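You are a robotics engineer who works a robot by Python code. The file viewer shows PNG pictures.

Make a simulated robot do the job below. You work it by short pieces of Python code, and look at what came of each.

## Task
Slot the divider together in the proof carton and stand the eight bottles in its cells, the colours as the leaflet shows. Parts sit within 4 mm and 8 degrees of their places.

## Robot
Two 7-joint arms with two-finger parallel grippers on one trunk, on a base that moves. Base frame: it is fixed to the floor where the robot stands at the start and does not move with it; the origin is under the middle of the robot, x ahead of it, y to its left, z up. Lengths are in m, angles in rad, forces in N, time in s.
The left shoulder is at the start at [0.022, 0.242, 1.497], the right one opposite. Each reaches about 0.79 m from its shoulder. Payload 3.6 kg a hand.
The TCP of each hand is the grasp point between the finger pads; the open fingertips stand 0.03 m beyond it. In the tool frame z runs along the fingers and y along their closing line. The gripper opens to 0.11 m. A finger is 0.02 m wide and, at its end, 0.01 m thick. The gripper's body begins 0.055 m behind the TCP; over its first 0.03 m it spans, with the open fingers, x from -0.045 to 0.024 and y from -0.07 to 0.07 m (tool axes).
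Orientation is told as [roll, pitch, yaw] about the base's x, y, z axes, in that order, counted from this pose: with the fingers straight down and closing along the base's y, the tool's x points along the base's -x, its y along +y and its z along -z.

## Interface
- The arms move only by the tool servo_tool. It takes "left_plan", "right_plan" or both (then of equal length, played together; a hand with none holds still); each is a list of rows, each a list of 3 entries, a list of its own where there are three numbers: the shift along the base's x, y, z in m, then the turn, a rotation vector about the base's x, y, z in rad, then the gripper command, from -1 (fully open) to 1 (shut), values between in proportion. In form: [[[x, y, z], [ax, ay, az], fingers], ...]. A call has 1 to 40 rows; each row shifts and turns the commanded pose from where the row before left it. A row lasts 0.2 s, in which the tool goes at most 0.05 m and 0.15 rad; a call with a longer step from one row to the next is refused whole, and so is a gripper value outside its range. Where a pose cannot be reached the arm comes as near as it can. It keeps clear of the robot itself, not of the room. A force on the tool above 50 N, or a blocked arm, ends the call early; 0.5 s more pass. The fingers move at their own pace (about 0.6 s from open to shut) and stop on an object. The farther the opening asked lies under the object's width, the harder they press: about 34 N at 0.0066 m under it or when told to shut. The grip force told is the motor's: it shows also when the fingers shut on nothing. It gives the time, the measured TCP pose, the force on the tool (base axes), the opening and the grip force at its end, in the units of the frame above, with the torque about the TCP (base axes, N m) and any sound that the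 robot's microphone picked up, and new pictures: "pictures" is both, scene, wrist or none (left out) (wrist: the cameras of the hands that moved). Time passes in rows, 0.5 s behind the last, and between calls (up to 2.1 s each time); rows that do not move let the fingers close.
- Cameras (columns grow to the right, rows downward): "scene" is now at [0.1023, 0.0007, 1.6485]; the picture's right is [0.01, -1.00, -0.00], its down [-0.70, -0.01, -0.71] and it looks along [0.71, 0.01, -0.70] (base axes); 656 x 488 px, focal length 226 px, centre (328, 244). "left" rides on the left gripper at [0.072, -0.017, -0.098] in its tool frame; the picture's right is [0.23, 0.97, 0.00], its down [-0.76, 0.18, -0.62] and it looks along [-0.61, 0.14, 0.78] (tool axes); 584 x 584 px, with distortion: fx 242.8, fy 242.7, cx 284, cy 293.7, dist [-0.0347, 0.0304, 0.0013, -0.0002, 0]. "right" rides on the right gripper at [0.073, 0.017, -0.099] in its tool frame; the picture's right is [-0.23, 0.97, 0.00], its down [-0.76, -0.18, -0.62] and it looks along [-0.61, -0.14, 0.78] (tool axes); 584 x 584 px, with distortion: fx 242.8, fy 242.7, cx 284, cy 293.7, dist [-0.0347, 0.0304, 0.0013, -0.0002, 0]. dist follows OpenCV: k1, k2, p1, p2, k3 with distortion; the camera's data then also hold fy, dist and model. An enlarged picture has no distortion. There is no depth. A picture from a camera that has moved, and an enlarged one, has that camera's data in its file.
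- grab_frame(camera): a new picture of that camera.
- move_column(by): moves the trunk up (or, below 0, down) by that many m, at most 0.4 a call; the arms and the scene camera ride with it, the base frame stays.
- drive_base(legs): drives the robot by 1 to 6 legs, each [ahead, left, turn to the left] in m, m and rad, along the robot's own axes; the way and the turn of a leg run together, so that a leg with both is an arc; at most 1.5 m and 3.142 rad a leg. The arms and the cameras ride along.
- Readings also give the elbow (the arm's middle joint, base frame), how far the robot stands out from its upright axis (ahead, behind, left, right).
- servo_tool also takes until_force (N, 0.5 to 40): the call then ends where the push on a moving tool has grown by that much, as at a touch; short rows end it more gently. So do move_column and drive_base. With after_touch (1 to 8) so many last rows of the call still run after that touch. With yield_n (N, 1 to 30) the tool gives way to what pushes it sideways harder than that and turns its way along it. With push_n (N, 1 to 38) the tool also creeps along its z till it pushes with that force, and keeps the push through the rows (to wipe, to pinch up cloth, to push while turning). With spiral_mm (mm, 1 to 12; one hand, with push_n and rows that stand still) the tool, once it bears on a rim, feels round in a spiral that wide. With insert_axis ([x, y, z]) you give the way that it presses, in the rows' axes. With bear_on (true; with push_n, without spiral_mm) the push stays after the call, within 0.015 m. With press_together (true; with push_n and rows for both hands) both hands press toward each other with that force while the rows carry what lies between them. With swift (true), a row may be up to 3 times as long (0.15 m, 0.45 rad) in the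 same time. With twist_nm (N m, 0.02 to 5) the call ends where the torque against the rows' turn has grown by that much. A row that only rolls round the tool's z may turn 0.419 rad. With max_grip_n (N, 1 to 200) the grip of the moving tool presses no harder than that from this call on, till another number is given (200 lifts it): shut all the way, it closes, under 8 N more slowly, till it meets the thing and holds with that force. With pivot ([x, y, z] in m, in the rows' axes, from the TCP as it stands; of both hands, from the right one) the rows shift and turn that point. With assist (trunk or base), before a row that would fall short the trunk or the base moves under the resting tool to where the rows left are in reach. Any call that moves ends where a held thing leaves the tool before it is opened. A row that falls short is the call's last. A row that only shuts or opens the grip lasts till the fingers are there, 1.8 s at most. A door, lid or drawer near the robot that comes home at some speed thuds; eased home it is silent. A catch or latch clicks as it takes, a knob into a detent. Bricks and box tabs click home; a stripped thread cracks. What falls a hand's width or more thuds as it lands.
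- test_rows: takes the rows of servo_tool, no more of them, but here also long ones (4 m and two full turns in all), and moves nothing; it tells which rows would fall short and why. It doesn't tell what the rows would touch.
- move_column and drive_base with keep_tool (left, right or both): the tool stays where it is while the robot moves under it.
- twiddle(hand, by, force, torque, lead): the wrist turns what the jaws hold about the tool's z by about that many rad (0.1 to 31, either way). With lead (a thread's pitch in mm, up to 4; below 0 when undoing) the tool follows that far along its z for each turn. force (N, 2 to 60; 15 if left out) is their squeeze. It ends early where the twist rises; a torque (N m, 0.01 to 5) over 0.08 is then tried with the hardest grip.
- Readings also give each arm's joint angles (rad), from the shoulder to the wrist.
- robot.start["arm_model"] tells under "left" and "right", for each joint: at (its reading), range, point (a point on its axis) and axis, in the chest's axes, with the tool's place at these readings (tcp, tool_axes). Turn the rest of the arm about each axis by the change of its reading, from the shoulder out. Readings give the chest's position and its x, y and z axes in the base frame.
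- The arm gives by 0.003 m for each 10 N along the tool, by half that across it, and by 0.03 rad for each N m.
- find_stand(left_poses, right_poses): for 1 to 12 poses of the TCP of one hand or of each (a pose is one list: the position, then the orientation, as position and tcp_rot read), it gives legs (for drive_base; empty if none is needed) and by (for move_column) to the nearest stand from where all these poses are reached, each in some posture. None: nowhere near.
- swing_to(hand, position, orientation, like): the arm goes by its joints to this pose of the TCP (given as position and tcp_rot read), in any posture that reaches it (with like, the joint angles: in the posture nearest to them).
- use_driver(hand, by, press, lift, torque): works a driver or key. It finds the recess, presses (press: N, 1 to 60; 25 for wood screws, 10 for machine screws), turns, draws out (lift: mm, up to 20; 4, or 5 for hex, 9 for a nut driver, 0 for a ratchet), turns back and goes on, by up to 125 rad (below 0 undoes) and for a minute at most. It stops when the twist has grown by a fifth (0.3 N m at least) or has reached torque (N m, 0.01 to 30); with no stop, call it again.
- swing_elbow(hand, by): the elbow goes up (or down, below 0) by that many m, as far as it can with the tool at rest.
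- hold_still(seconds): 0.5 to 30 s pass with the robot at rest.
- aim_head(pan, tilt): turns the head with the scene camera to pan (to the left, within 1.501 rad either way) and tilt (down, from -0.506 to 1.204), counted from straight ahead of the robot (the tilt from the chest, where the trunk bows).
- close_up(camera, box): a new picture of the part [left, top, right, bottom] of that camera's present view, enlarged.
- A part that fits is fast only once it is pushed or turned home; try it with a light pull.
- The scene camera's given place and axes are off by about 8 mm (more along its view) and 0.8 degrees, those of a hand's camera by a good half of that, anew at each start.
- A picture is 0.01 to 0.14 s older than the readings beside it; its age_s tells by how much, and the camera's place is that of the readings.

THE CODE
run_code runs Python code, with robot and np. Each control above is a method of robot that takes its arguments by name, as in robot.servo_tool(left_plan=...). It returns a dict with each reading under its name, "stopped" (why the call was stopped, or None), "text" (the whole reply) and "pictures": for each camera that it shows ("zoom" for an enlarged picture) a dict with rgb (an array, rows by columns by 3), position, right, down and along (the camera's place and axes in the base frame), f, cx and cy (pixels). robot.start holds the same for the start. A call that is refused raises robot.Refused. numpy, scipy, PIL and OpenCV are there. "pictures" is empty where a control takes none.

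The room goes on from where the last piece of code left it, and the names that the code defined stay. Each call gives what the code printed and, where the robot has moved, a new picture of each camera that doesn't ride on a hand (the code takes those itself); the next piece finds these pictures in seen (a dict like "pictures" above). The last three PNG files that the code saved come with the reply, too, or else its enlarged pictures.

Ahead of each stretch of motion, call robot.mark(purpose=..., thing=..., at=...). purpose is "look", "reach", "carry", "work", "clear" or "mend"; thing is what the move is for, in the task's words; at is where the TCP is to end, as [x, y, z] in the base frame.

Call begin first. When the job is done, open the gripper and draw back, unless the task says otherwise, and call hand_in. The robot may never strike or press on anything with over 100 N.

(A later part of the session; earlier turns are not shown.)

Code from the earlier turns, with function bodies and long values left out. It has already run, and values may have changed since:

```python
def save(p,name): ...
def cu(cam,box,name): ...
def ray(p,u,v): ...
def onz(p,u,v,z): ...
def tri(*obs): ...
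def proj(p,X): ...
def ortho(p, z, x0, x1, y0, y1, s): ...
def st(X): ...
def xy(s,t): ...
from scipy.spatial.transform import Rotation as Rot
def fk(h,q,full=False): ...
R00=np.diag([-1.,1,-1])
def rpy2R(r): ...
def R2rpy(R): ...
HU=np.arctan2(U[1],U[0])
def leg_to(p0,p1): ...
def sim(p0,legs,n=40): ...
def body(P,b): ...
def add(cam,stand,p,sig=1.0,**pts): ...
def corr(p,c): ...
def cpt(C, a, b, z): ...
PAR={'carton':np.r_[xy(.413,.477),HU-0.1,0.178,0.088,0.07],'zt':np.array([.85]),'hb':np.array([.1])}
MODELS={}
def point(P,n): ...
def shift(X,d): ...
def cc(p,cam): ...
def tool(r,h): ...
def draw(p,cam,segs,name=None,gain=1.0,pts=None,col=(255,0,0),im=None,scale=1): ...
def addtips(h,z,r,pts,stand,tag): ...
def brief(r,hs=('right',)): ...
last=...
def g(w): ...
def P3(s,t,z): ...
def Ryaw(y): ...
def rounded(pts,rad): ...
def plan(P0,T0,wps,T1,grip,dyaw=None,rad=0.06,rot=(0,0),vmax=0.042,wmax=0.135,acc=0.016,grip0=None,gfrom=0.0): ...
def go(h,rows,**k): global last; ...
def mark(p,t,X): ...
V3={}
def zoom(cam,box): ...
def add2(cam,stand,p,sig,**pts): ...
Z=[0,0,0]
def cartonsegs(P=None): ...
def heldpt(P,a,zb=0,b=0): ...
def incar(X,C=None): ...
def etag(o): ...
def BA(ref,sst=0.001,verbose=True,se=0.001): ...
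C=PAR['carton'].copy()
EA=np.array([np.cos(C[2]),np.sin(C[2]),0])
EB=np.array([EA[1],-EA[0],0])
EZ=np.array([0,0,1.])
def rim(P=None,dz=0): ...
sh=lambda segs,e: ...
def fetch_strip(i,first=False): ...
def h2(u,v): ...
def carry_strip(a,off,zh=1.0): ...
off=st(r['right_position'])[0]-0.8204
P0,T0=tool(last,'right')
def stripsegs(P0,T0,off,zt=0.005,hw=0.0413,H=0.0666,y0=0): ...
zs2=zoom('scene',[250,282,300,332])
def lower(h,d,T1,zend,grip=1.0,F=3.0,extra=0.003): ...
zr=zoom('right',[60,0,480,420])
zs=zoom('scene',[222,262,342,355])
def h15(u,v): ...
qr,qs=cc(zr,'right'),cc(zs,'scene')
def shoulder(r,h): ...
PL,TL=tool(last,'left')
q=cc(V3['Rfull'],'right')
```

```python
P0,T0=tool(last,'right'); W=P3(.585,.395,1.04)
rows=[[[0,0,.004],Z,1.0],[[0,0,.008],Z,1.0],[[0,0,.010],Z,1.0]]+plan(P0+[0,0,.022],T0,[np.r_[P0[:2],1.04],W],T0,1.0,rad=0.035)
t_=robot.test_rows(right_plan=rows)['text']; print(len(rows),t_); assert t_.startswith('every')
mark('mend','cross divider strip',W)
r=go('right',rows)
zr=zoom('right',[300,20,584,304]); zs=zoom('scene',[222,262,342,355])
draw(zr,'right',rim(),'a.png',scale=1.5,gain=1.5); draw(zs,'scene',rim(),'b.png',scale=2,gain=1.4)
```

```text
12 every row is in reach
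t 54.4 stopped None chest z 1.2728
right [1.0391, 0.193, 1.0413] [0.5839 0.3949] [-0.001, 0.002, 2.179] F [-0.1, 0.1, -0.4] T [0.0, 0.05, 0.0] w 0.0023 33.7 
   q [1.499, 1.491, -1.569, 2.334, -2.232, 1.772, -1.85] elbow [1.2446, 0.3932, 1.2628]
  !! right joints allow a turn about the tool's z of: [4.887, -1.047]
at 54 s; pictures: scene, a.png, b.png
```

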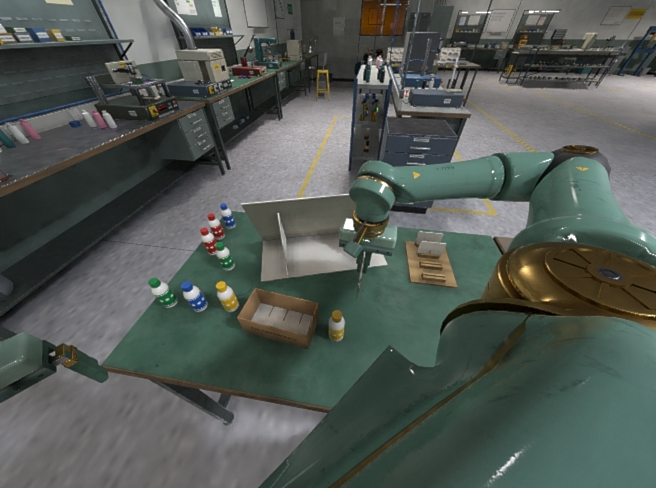

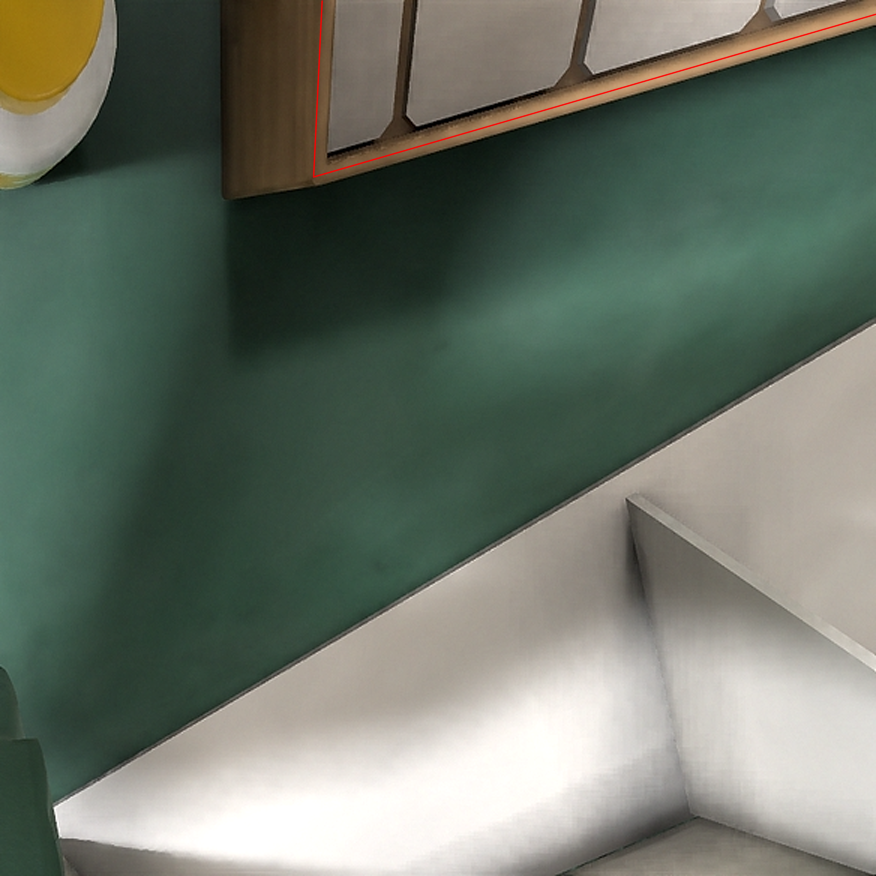

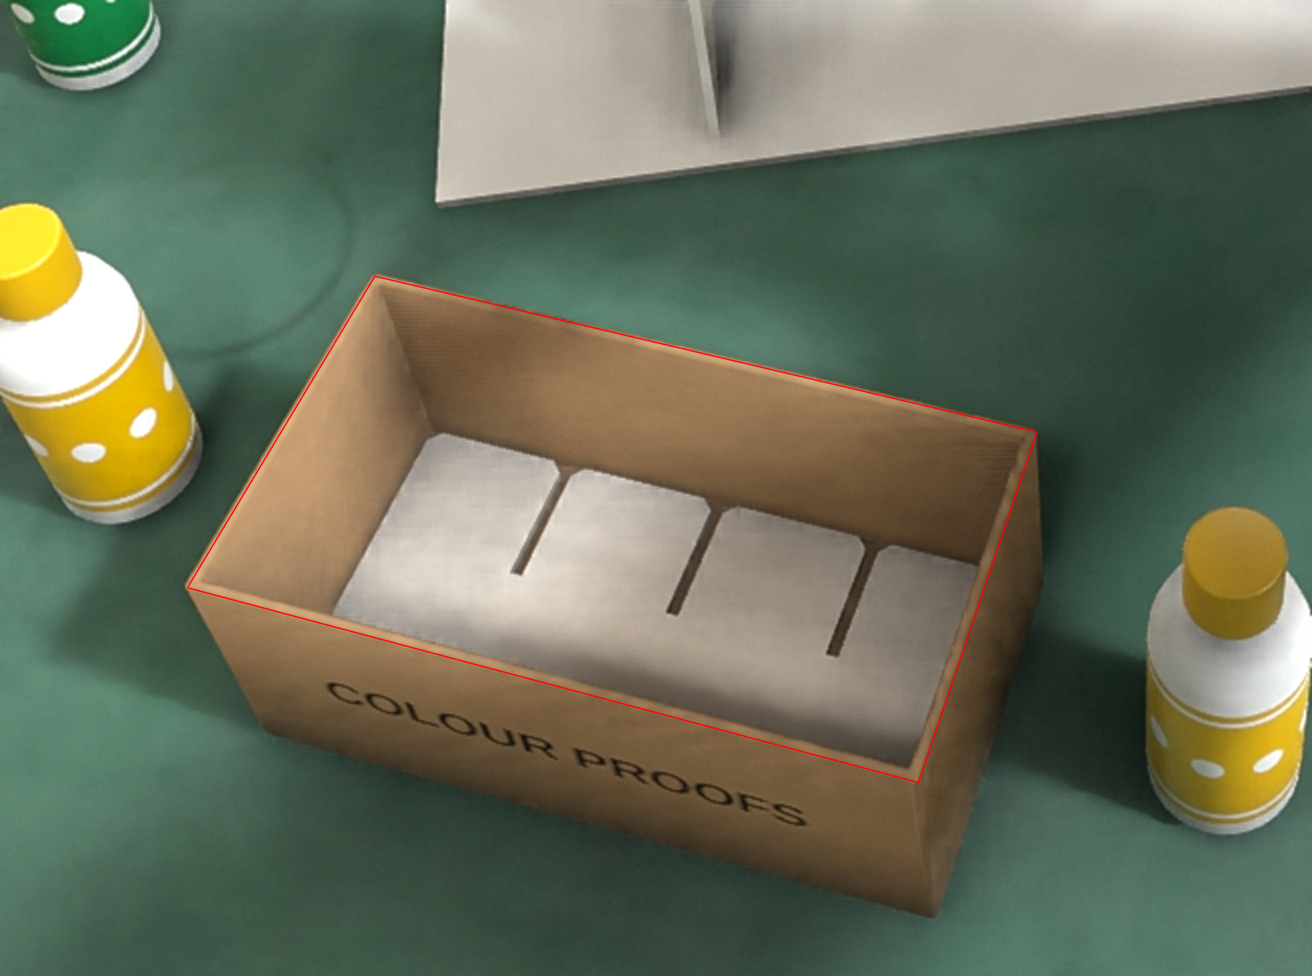

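```python
qs=cc(zs,'scene')
for uv in [(441,433),(553,459),(583,469),(705,498),(738,507),(859,536),(888,545),(517,574),(673,614),(833,656)]: print(incar(onz(qs,*h2(*uv),0.8538)))
pr=robot.grab_frame(camera='right')['pictures']['right']; draw(pr,'right',rim(),'a.png',scale=2,gain=1.4)
qr=cc(zr,'right')
for uv in [(379,137),(415,128),(553,89),(593,75),(745,32)]: print('R',incar(onz(qr,*h15(*uv),0.8538)))
print(incar(onz(qr,*h15(313,185),0.9193)),incar(onz(qr,*h15(224,199),0.8463)),incar(qr['position']))
z=cu('scene',[30,325,120,395],'b.png'); z=cu('scene',[335,232,405,295],'c.png')
```

```text
[-0.0827 -0.041   0.8538]
[-0.0494 -0.0415  0.8538]
[-0.0402 -0.0408  0.8538]
[-0.0048 -0.0411  0.8538]
[ 0.0048 -0.0409  0.8538]
[ 0.039  -0.0411  0.8538]
[ 0.0474 -0.0406  0.8538]
[-0.0439 -0.0077  0.8538]
[ 0.0001 -0.0078  0.8538]
[ 0.0441 -0.0076  0.8538]
R [ 0.0491 -0.0423  0.8538]
R [ 0.0398 -0.0426  0.8538]
R [ 0.0053 -0.0429  0.8538]
R [-0.0043 -0.0424  0.8538]
R [-0.0399 -0.0427  0.8538]
[ 0.089  -0.0464  0.9193] [ 0.0886 -0.0461  0.8463] [ 0.1648 -0.0394  1.1359]
at 54 s; pictures: a.png, b.png, c.png
```

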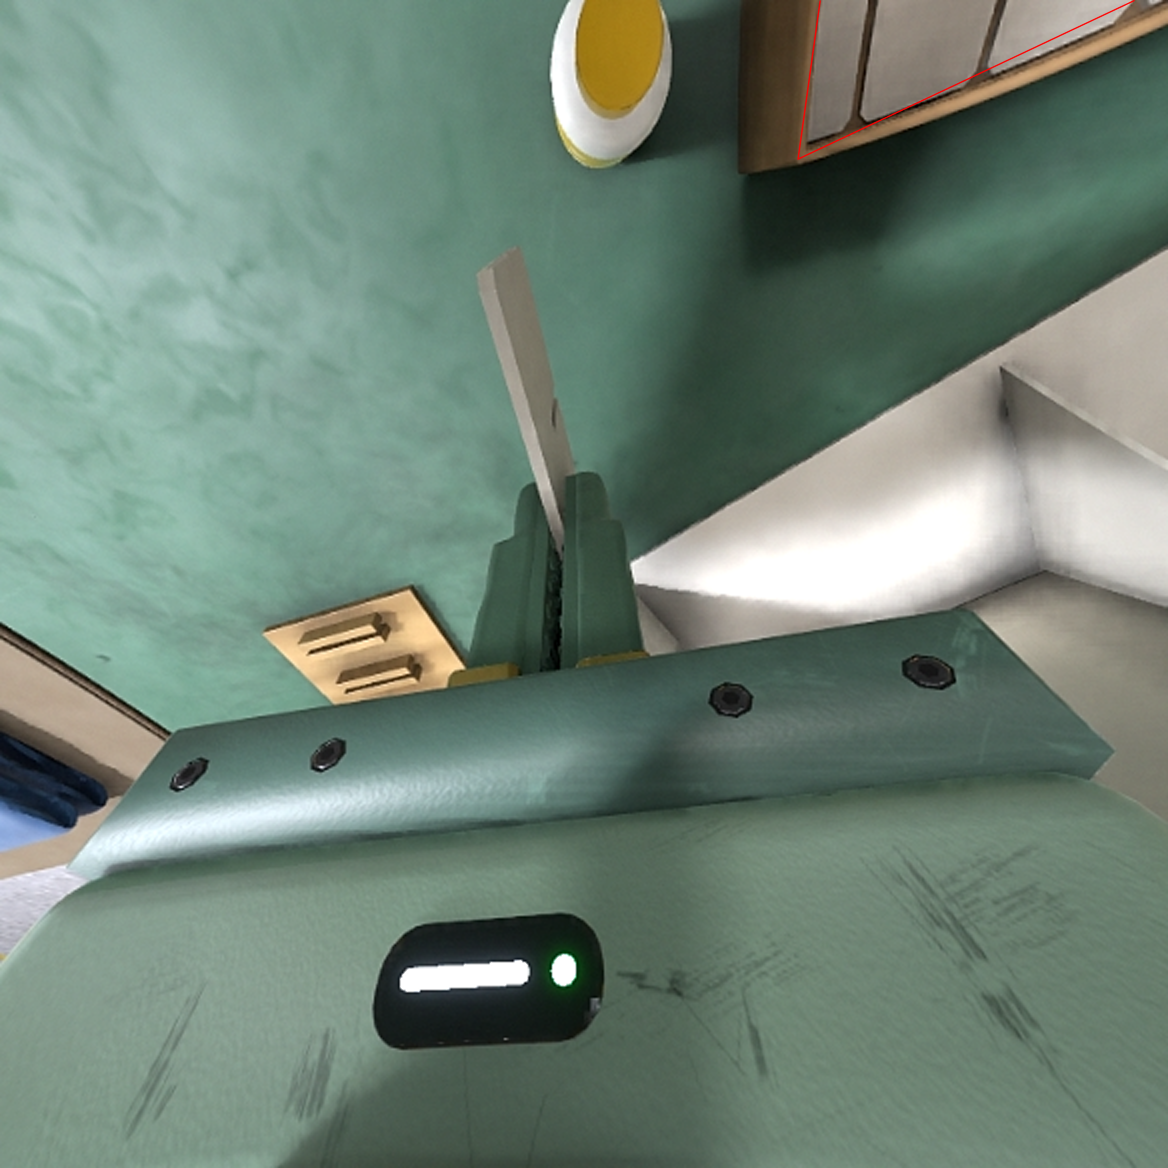

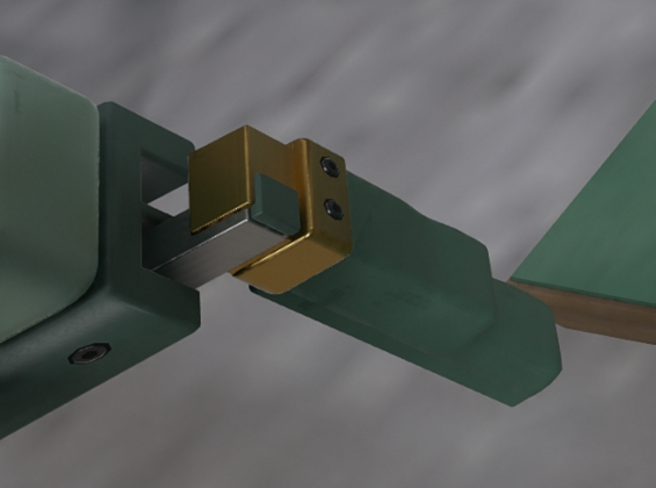

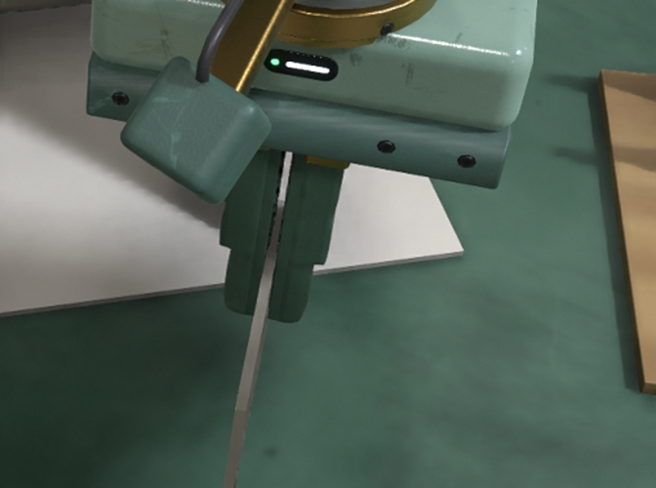

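```python
zs=zoom('scene',[345,240,390,280]); P0,T0=tool(last,'right')
segs=[]
for y in (-.0162,-.0112,.0112,.0162): segs.append((P0+T0@[0.01,y,0.03],P0+T0@[0.01,y,-0.055]))
for z_ in (0.03,0.01,-0.01,-0.0375): segs.append((P0+T0@[0.01,-.02,z_],P0+T0@[0.01,.02,z_]))
draw(zs,'scene',segs,'a.png',scale=1.5,gain=1.8)
zr=zoom('right',[190,210,370,390]); draw(zr,'right',segs,'b.png',scale=1.5,gain=2.2)
PL,TL=tool(last,'left'); zl=zoom('left',[40,200,220,380]); segs=[]
for y in (-.055,-.065,-.07): segs.append((PL+TL@[0.01,y,0.03],PL+TL@[0.01,y,-0.055]))
for z_ in (0.03,0.01,-0.01,-0.0375): segs.append((PL+TL@[0.01,-.075,z_],PL+TL@[0.01,-.05,z_]))
draw(zl,'left',segs,'c.png',scale=1.5,gain=2.2)
```

```text
at 54 s; pictures: a.png, b.png, c.png
```

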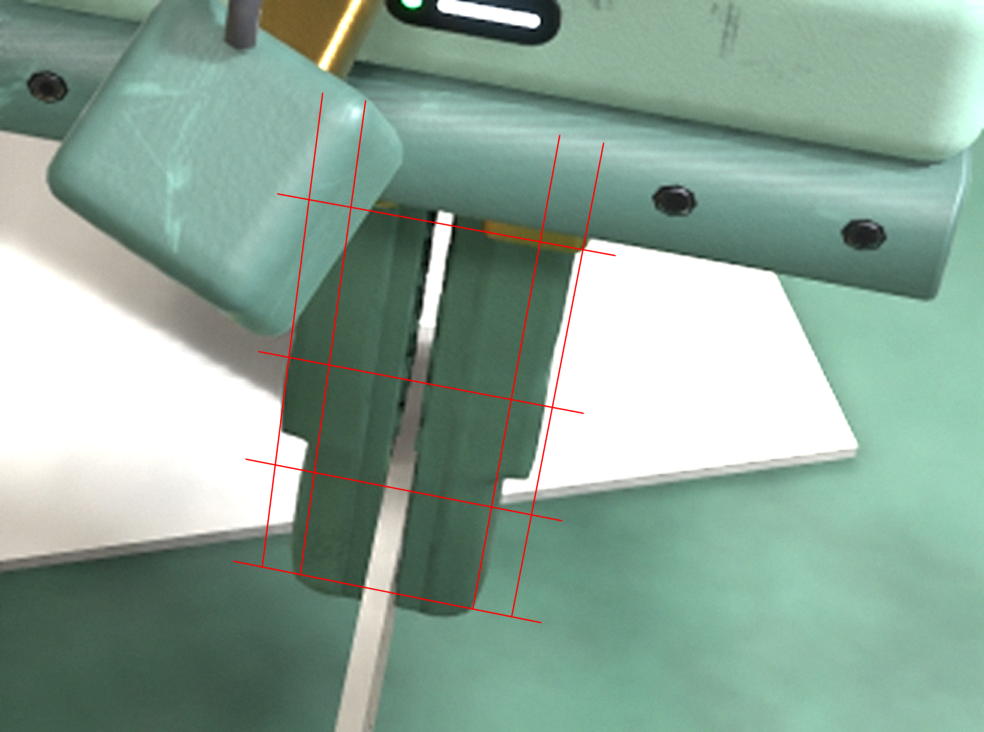

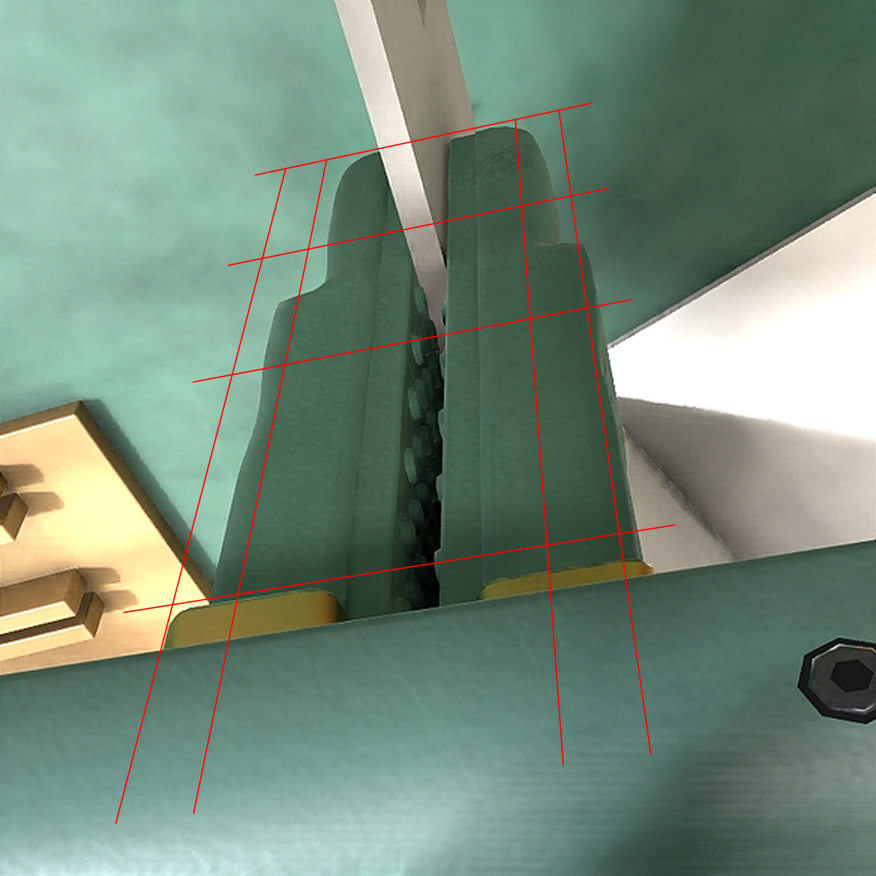

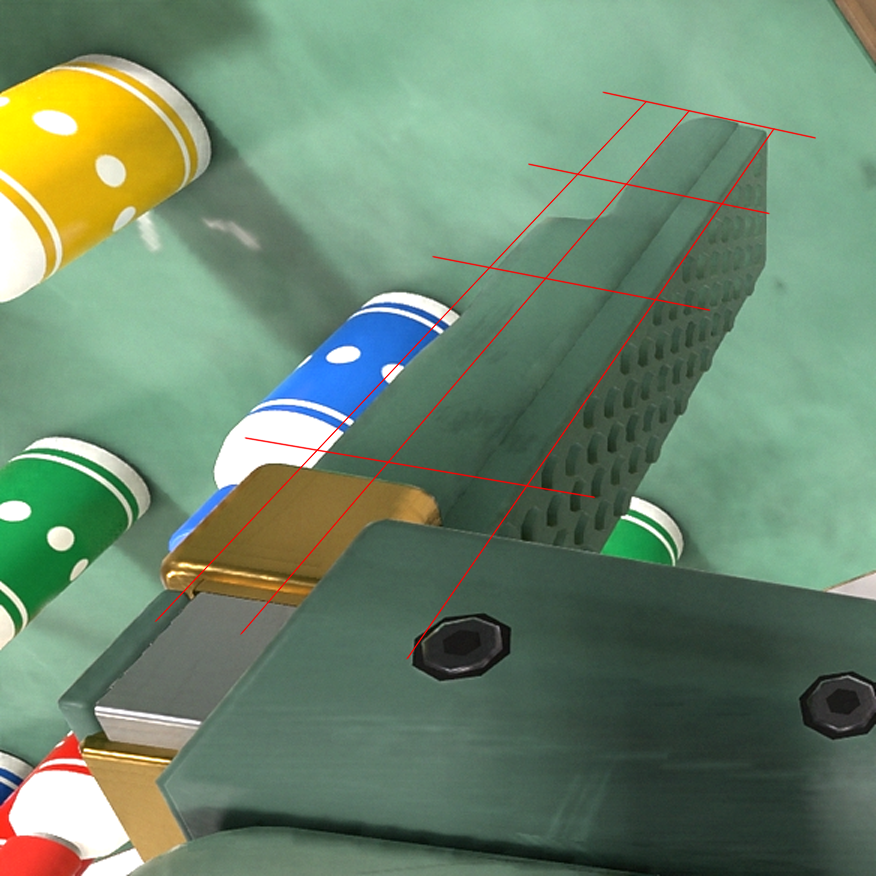

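```python
ROLL=0.028
# roll about +a: positive turns +b (right of a) ... check sign so that the far (-b) fingertip is lower
def Tleft(roll=0.0,tilt=0.0,yaw=None):
    return Ryaw(C[2] if yaw is None else yaw)@R00.T@Rot.from_euler('xy',[-roll,-tilt]).as_matrix()@R00
Tt=Tleft(ROLL); print('tool y',Tt[:,1]@EB,Tt[2,1],' tilt z.a',Tleft(0,0.35)[:,2]@EA)
PL,TL=tool(last,'left'); hov=cpt(C,0,-0.009,0.965)
rows=plan(PL,TL,[P3(.33,.56,1.04),np.r_[hov[:2],1.02],hov],Tt,g(0.028),dyaw=C[2]-(R2rpy(TL)[2]%(2*np.pi)),rot=(0,0.08),rad=[0.06,0.03])
t_=robot.test_rows(left_plan=rows+[[[0,0,-0.084],Z,0]])['text']; print(len(rows),t_); assert t_.startswith('every')
mark('mend','long divider strip',cpt(C,0,-0.009,0.884))
r=go('left',rows); print('err',np.array(r['left_position'])-hov,incar(r['left_position']))
zl=zoom('left',[110,0,490,380]); zs=zoom('scene',[222,262,342,355])
PL,TL=tool(last,'left')
def fingersegs(h,r=None):
    r=r or last; P,T=tool(r,h); w=r[h+'_width']/2; s=[]
    for sy in (-1,1):
        c=[P+T@np.array([x,sy*w,zz]) for x,zz in ((.01,-.03),(.01,.03),(-.01,.03),(-.01,-.03))]; s+=[(c[i],c[i+1]) for i in range(3)]
    return s
draw(zl,'left',rim()+fingersegs('left')+cartonsegs()[4:],'a.png',scale=2,gain=1.8); draw(zs,'scene',rim()+fingersegs('left'),'b.png',scale=2,gain=1.4)
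```

```text
tool y -0.9996080256099974 -0.02799634147675039  tilt z.a 0.34289780745545134
24 left hand would fall short: row 25 (row 25: joint 2 at its end (1 is at the shoulder); short by 0.08 m and 0.0 rad; the last pose is in reach with the trunk moved by -0.1 m; with assist the robot looks for a place from which the rows are in reach)
Traceback (most recent call last):
  File "code43", line 8, in <module>
    t_=robot.test_rows(left_plan=rows+[[[0,0,-0.084],Z,0]])['text']; print(len(rows),t_); assert t_.startswith('every')
                                                                                                 ~~~~~~~~~~~~~^^^^^^^^^
AssertionError
at 54 s; pictures: scene
```

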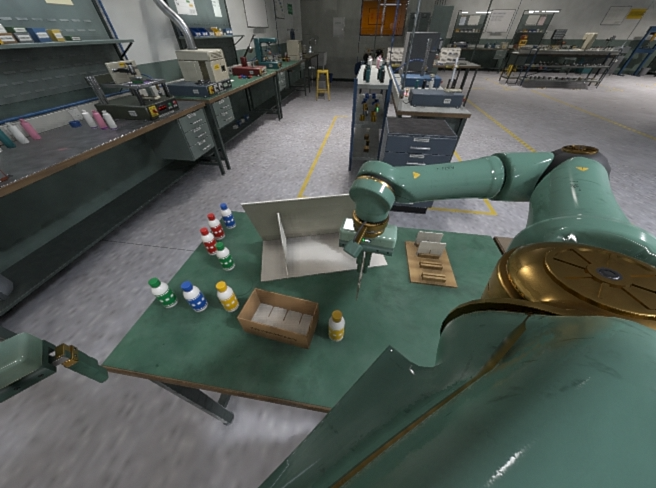

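```python
p0=np.array(last['robot x, y, heading']); p0[2]%=2*np.pi
w=np.r_[xy(0.60,0.858),HU+np.pi/2+np.radians(38)]
mark('mend','long divider strip',cpt(C,0,-0.009,0.884))
r=robot.drive_base(legs=[leg_to(p0,w)]); last=r; brief(r,('left','right')); print(st(r['robot x, y, heading']),r['robot x, y, heading'])
V4={}; V4['c']=zoom('scene',[170,265,310,370])
draw(V4['c'],'scene',rim(),'c.png',scale=2,gain=1.4)
PL,TL=tool(last,'left'); hov=cpt(C,0,-0.009,0.965)
rows=plan(PL,TL,[P3(.33,.54,1.04),np.r_[hov[:2],1.02],hov],Tt,g(0.028),dyaw=C[2]-(R2rpy(TL)[2]%(2*np.pi)),rot=(0,0.08),rad=[0.06,0.03])
t_=robot.test_rows(left_plan=rows+[[[0,0,-0.028],Z,0]]*3)['text']; print(len(rows),t_); assert t_.startswith('every')
r=go('left',rows); print('err',np.array(r['left_position'])-hov,incar(r['left_position']))
zl=zoom('left',[110,0,490,380]); zs=zoom('scene',[170,265,310,370])
PL,TL=tool(last,'left')
def fingersegs(h,r=None):
    r=r or last; P,T=tool(r,h); w=r[h+'_width']/2; s=[]
    for sy in (-1,1):
        c=[P+T@np.array([x,sy*w,zz]) for x,zz in ((.01,-.03),(.01,.03),(-.01,.03),(-.01,-.03))]; s+=[(c[i],c[i+1]) for i in range(3)]
    return s
draw(zl,'left',rim()+fingersegs('left')+cartonsegs()[4:],'a.png',scale=2,gain=1.8); draw(zs,'scene',rim()+fingersegs('left'),'b.png',scale=2,gain=1.4)
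```

```text
t 55.8 stopped None chest z 1.2746
left [0.8914, -0.2537, 1.0568] [0.1776 0.6322] [-0.001, 0.0, 2.965] F [0.2, -0.4, 0.4] T [0.02, 0.01, -0.01] w 0.1099 0.1 
   q [1.649, 0.782, -1.646, 1.932, 2.11, -1.812, 1.719] elbow [0.9868, -0.5247, 1.2691]
right [1.1075, 0.2612, 1.0406] [0.6803 0.389 ] [-0.002, 0.003, 1.972] F [0.0, 0.4, -0.4] T [-0.04, -0.02, -0.01] w 0.0023 34.1 
   q [1.499, 1.491, -1.569, 2.334, -2.232, 1.772, -1.848] elbow [1.3476, 0.419, 1.2642]
[0.5951 0.8547] [1.3517, -0.1444, 2.962]
22 every row is in reach
t 60.6 stopped None chest z 1.2749
left [0.9437, 0.0081, 0.9658] [0.39   0.4705] [-0.028, 0.0, 0.6] F [-0.4, -0.9, -0.7] T [-0.01, 0.02, -0.02] w 0.0281 0.0 
   q [1.229, -0.072, -1.398, 1.292, 1.806, -2.042, -0.367] elbow [0.9904, -0.2726, 1.1518]
  !! left joints allow a turn about the tool's z of: [2.618, -3.491]
err [-0.0003 -0.0001  0.0008] [-0.0003 -0.0091  0.9658]
at 61 s; pictures: scene, c.png, a.png, b.png
```

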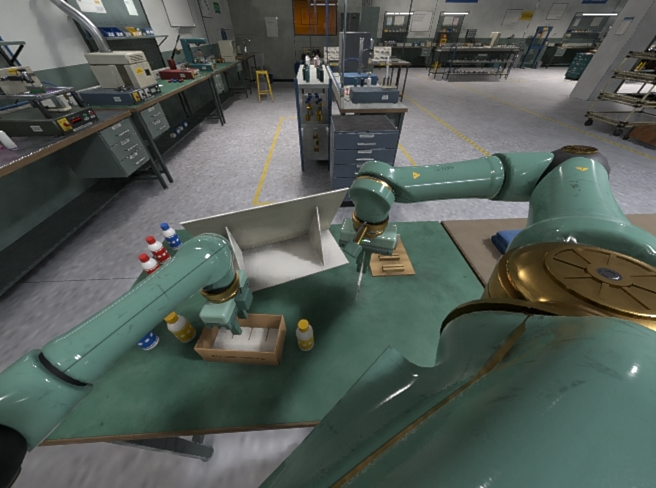

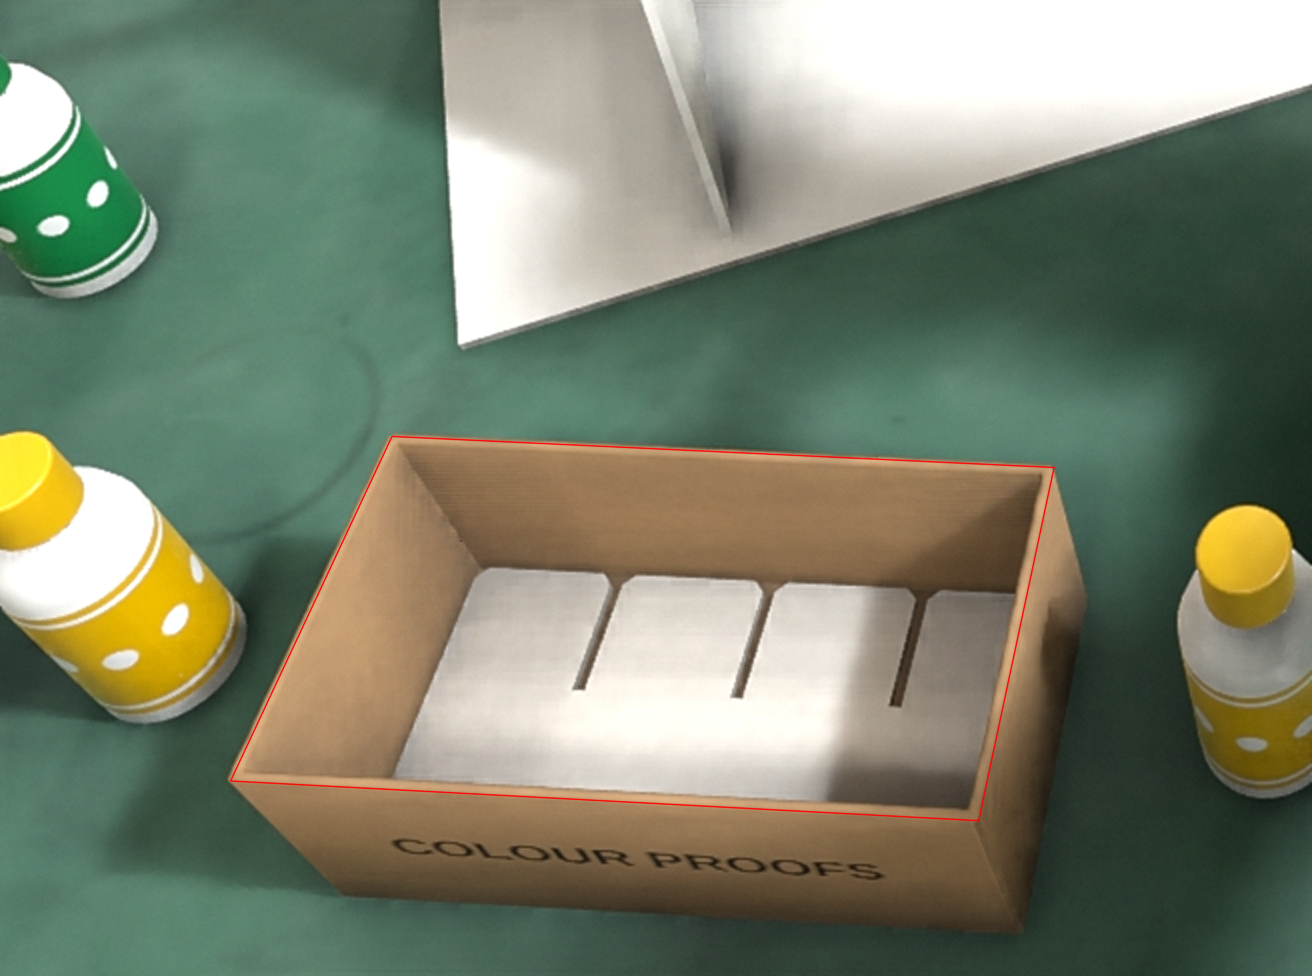

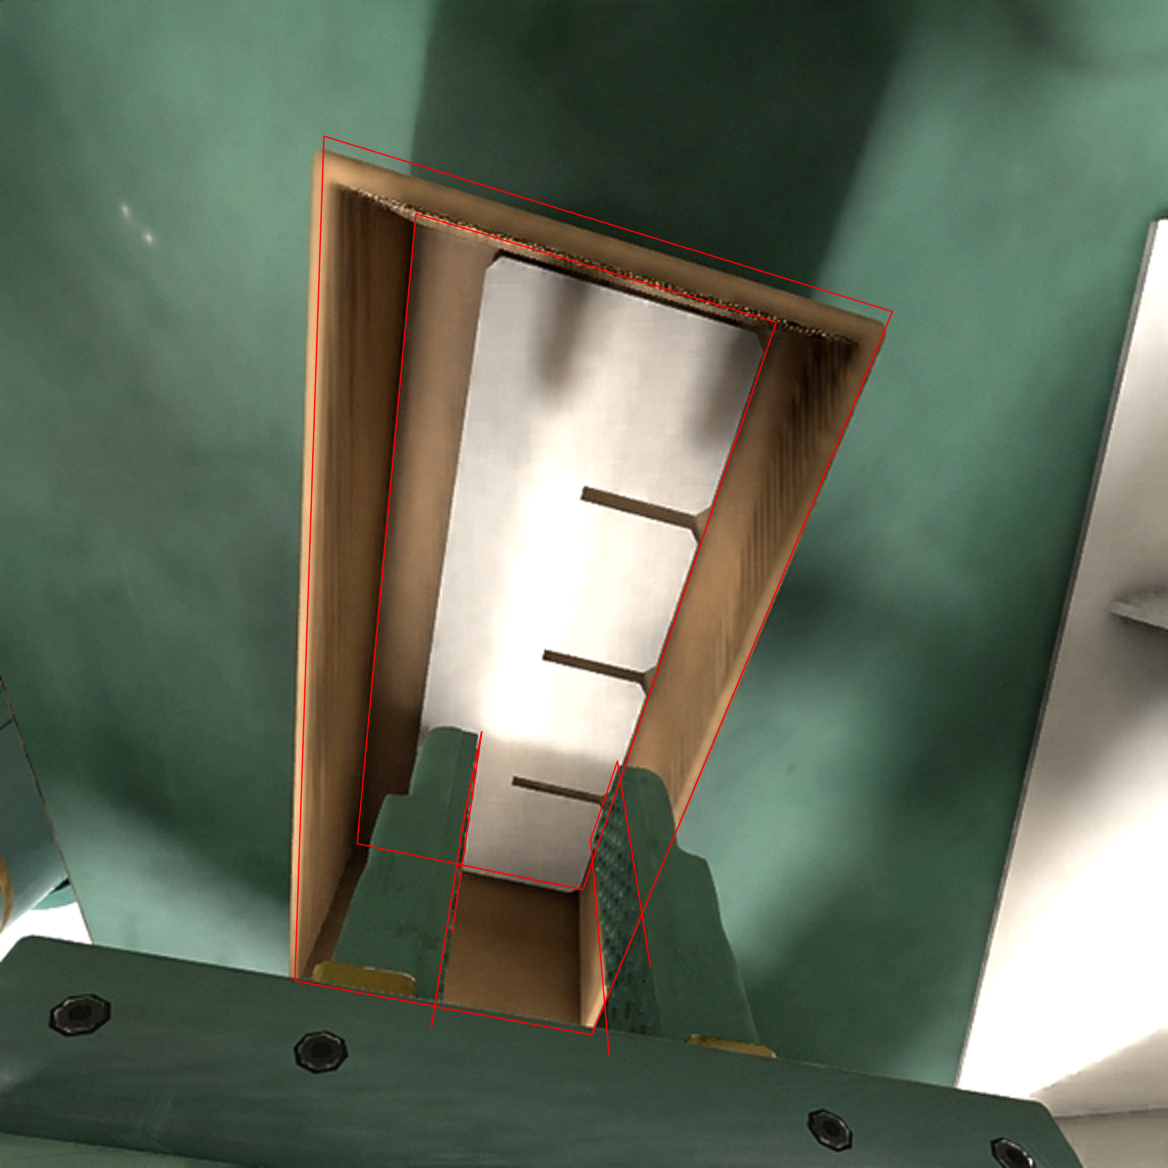

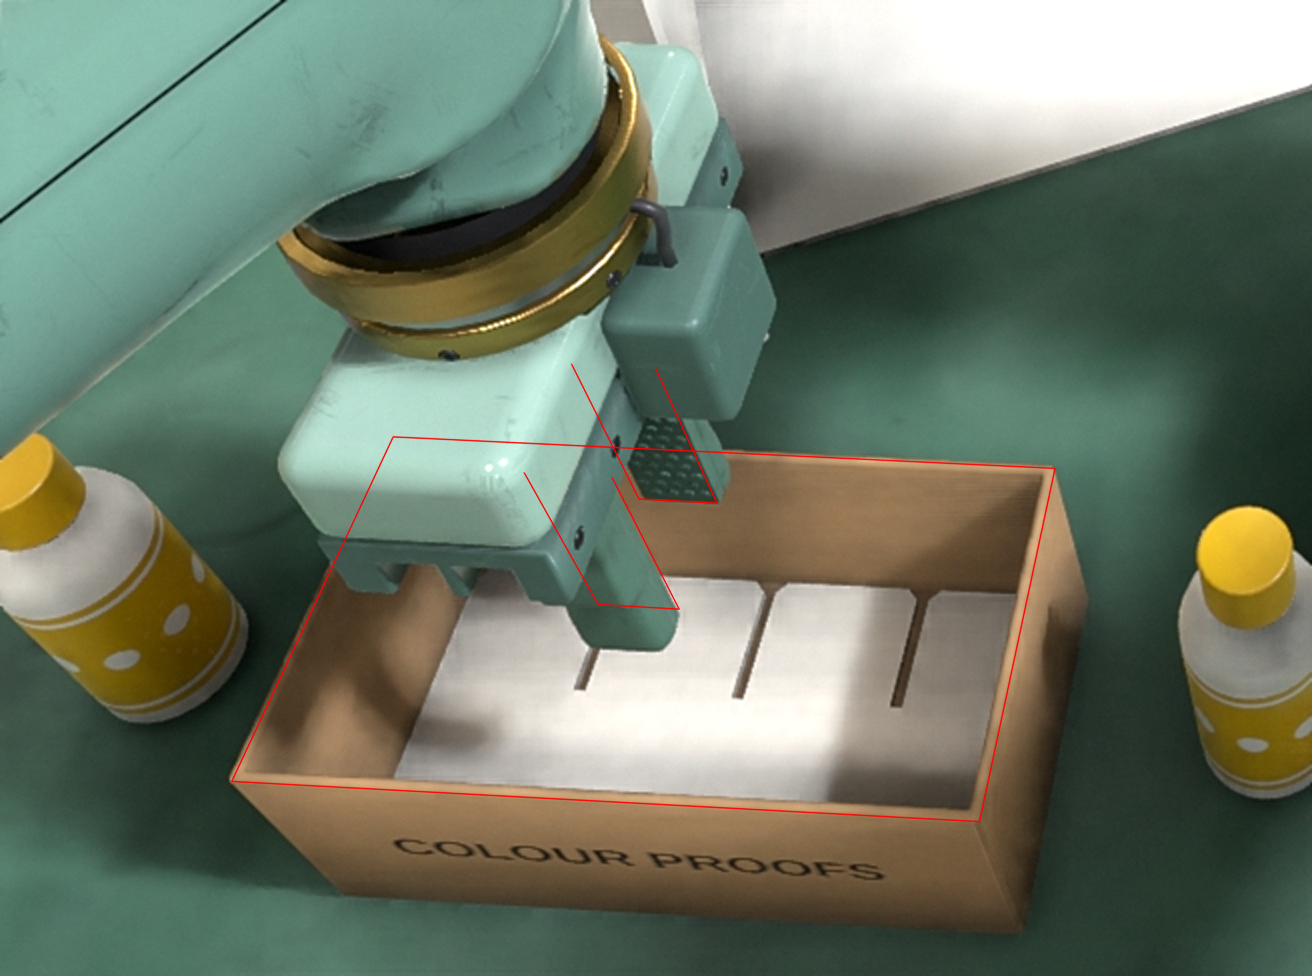

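```python
add2('left',3,zl,1.0,tln=(313,148),tlf=(887,325),trn=(291,980),ibrf=(579,891),p_e0=(582,492),p_e1=(544,654),p_e2=(513,780),p_foot=(1157,221))
add2('scene',3,V4['c'],1.0,p_e0=(579,689),p_e1=(737,697),p_e2=(895,706),tln=(229,779),tlf=(390,435),trf=(1053,466),trn=(978,820),p_foot=(458,345),bln=(343,894),brn=(1023,935),Y2=(1245,550))
def addtip(h,z,r,sy,sx,uv,stand,tag):
    P_,T_=tool(r,h); w=r[h+'_width']/2
    MODELS[tag]=lambda P:shift(P_+T_@np.array([sx*P['fw'][0],sy*w,0.03]),-P['st%d'%stand]); add2(h,stand,z,1.0,**{tag:uv})
addtip('left',zl,last,-1,1,(478,736),3,'fl4'); addtip('left',zl,last,1,1,(620,767),3,'fl5')
BA(3,se=0.001,verbose=False)
print({k:PAR[k] for k in PAR if k in('carton','zt','wall','left','right','scene','st2') or k.startswith('e_l')})
print([incar(PAR['p_e%d'%i]) for i in range(3)])
ql=cc(zl,'left'); eL=PAR[etag(('left',3,zl,'tln'))]; zf=np.mean([PAR['p_e%d'%i][2] for i in range(3)])
print([incar(onz(ql,*h2(*uv),zf-eL[2])+eL) for uv in [(486,268),(423,735),(765,352),(710,507),(657,668)]])
C=PAR['carton'].copy(); EA=np.array([np.cos(C[2]),np.sin(C[2]),0]); EB=np.array([EA[1],-EA[0],0]); print(incar(last['left_position']))
```

```text
rms 0.6524653192394219
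  out right 2 k1hi [-0.448   2.0086]
{'carton': array([0.9494, 0.0005, 0.6058, 0.1779, 0.0899, 0.0728]), 'zt': array([0.8481]), 'scene': array([ 0.0032,  0.0041, -0.0077, -0.0053,  0.0123,  0.0098]), 'left': array([ 0.0008, -0.0006, -0.0103, -0.0065, -0.0089, -0.0063]), 'right': array([ 0.0024,  0.0014,  0.0048, -0.0026, -0.0039, -0.0024]), 'wall': array([0.0026, 0.0041]), 'st2': array([0.0001, 0.0002, 0.0002]), 'e_l_96_-21_115': array([ 0.0003, -0.0005,  0.0006]), 'e_l_36_17_115': array([-0.0009, -0.001 ,  0.0006]), 'e_l_89_-4_106': array([-0.0012, -0.0002,  0.0006])}
[array([-0.0435, -0.008 ,  0.8558]), array([-0.    , -0.0081,  0.8557]), array([ 0.0438, -0.0078,  0.856 ])]
[array([-0.0821,  0.0245,  0.8559]), array([0.0346, 0.0234, 0.8559]), array([-0.0819, -0.0418,  0.8559]), array([-0.0483, -0.0414,  0.8559]), array([-0.004 , -0.0419,  0.8559])]
[-0.0003 -0.0095  0.9658]
at 61 s; pictures: none, as the robot has not moved
```

```python
gg=g(0.028); PL,TL=tool(last,'left'); rv=Rot.from_matrix(Tleft(ROLL)@TL.T).as_rotvec()
rows=[[(0.002*EB-0.015*EZ).tolist(),rv.tolist(),gg]]+[[[0,0,-.0155],Z,gg]]*4+[[[0,0,-.0008],Z,gg]]*10
r=go('left',rows,until_force=2.5); print(incar(r['left_position']))
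zl=zoom('left',[110,0,490,380]); draw(zl,'left',rim()+fingersegs('left')+cartonsegs()[4:],'a.png',scale=2,gain=2)
```

```text
t 64.8 stopped stopped in row 8 (left hand): the force on the tool changed by as much as was asked; the commanded pose now lies on the row's line, as far along as the tool got chest z 1.2749
left [0.9452, 0.0063, 0.8879] [0.3899 0.4728] [-0.027, -0.001, 0.611] F [-0.7, -1.0, 2.8] T [0.02, 0.05, 0.01] w 0.028 0.0 
   q [1.089, -0.098, -1.429, 1.15, 1.583, -1.859, -0.536] elbow [1.0109, -0.267, 1.1107]
  !! left joints allow a turn about the tool's z of: [2.443, -3.491]
  !! stopped in row 8 (left hand): the force on the tool changed by as much as was asked; the commanded pose now lies on the row's line, as far along as the tool got
[-0.0001 -0.0072  0.8879]
at 65 s; pictures: scene, a.png
```

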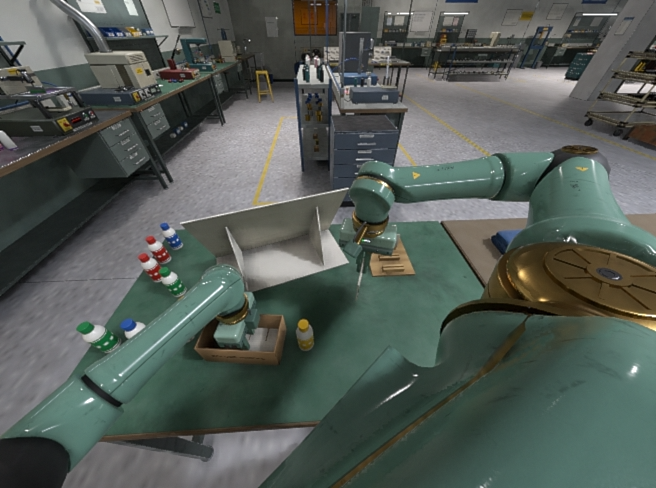

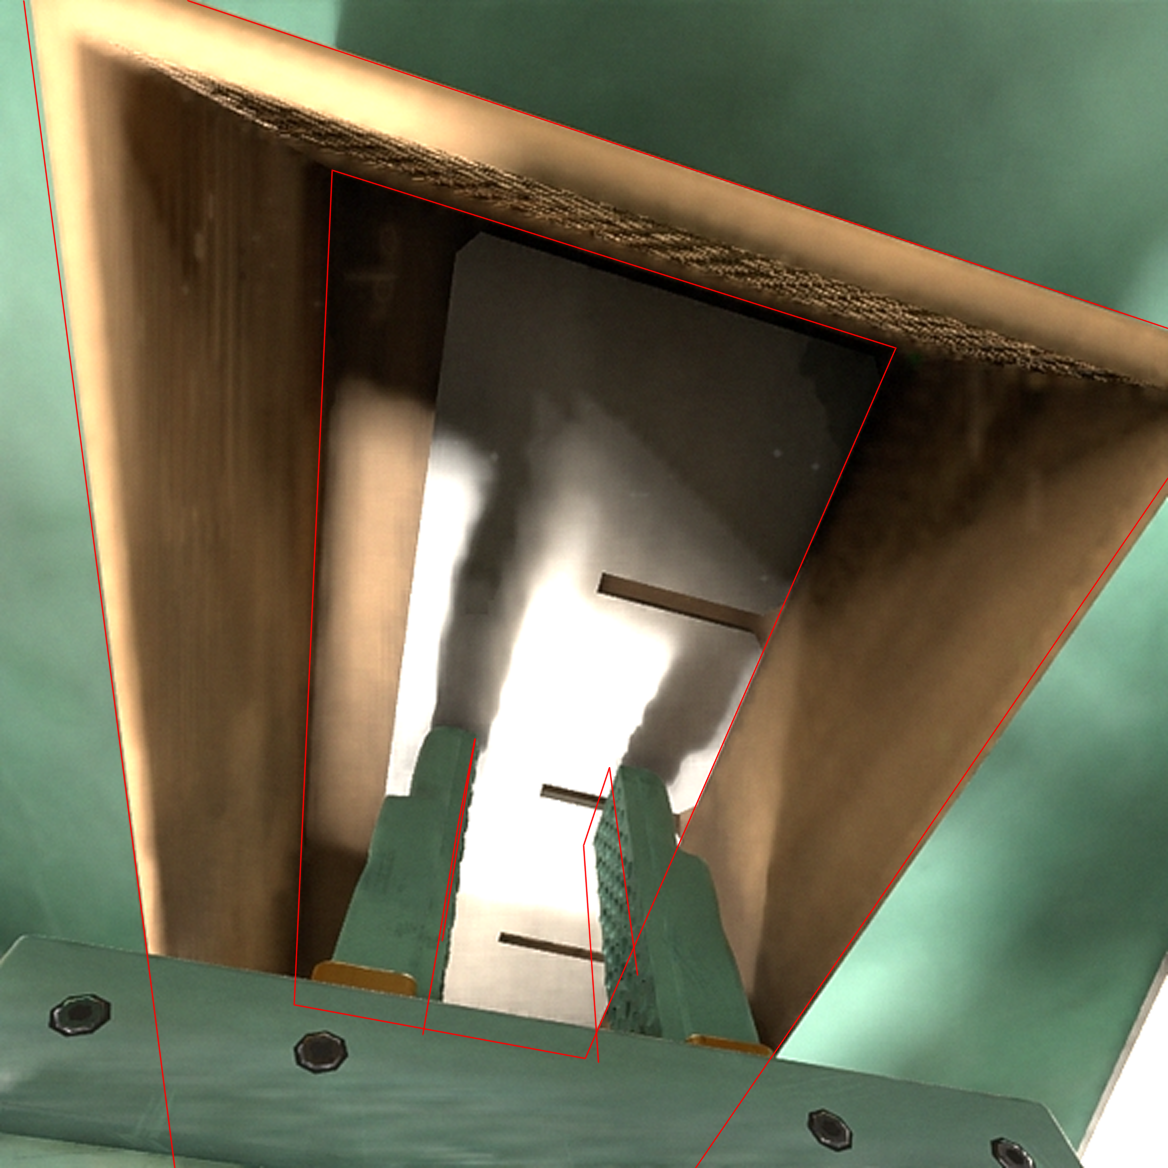

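```python
rows=[[(0.0186/6*EB).tolist(),Z,gg]]*6
r=go('left',rows,push_n=1.5); print(incar(r['left_position']))
rr=robot.close_up(camera='left',box=[110,0,490,380]); zl=rr['pictures']['zoom']; print(rr.keys())
draw(zl,'left',rim()+fingersegs('left')+cartonsegs()[4:],'a.png',scale=2,gain=1.6)
zs=zoom('scene',[170,265,310,370]); draw(zs,'scene',rim(),'b.png',scale=1.5,gain=1.4)
```

```text
t 66.5 stopped None chest z 1.2749
left [0.9554, -0.0091, 0.8878] [0.3874 0.4911] [-0.027, -0.001, 0.611] F [-0.6, 0.8, 1.2] T [0.04, 0.05, 0.0] w 0.0283 0.1 
   q [1.079, -0.033, -1.443, 1.269, 1.595, -1.883, -0.471] elbow [1.0113, -0.2867, 1.1055]
  !! left joints allow a turn about the tool's z of: [2.443, -3.491]
[-0.0005  0.0113  0.8878]
dict_keys(['stopped', 'text', '1.52 times; it has an f, cx and cy of its own', 'pictures'])
at 66 s; pictures: scene, a.png, b.png
```

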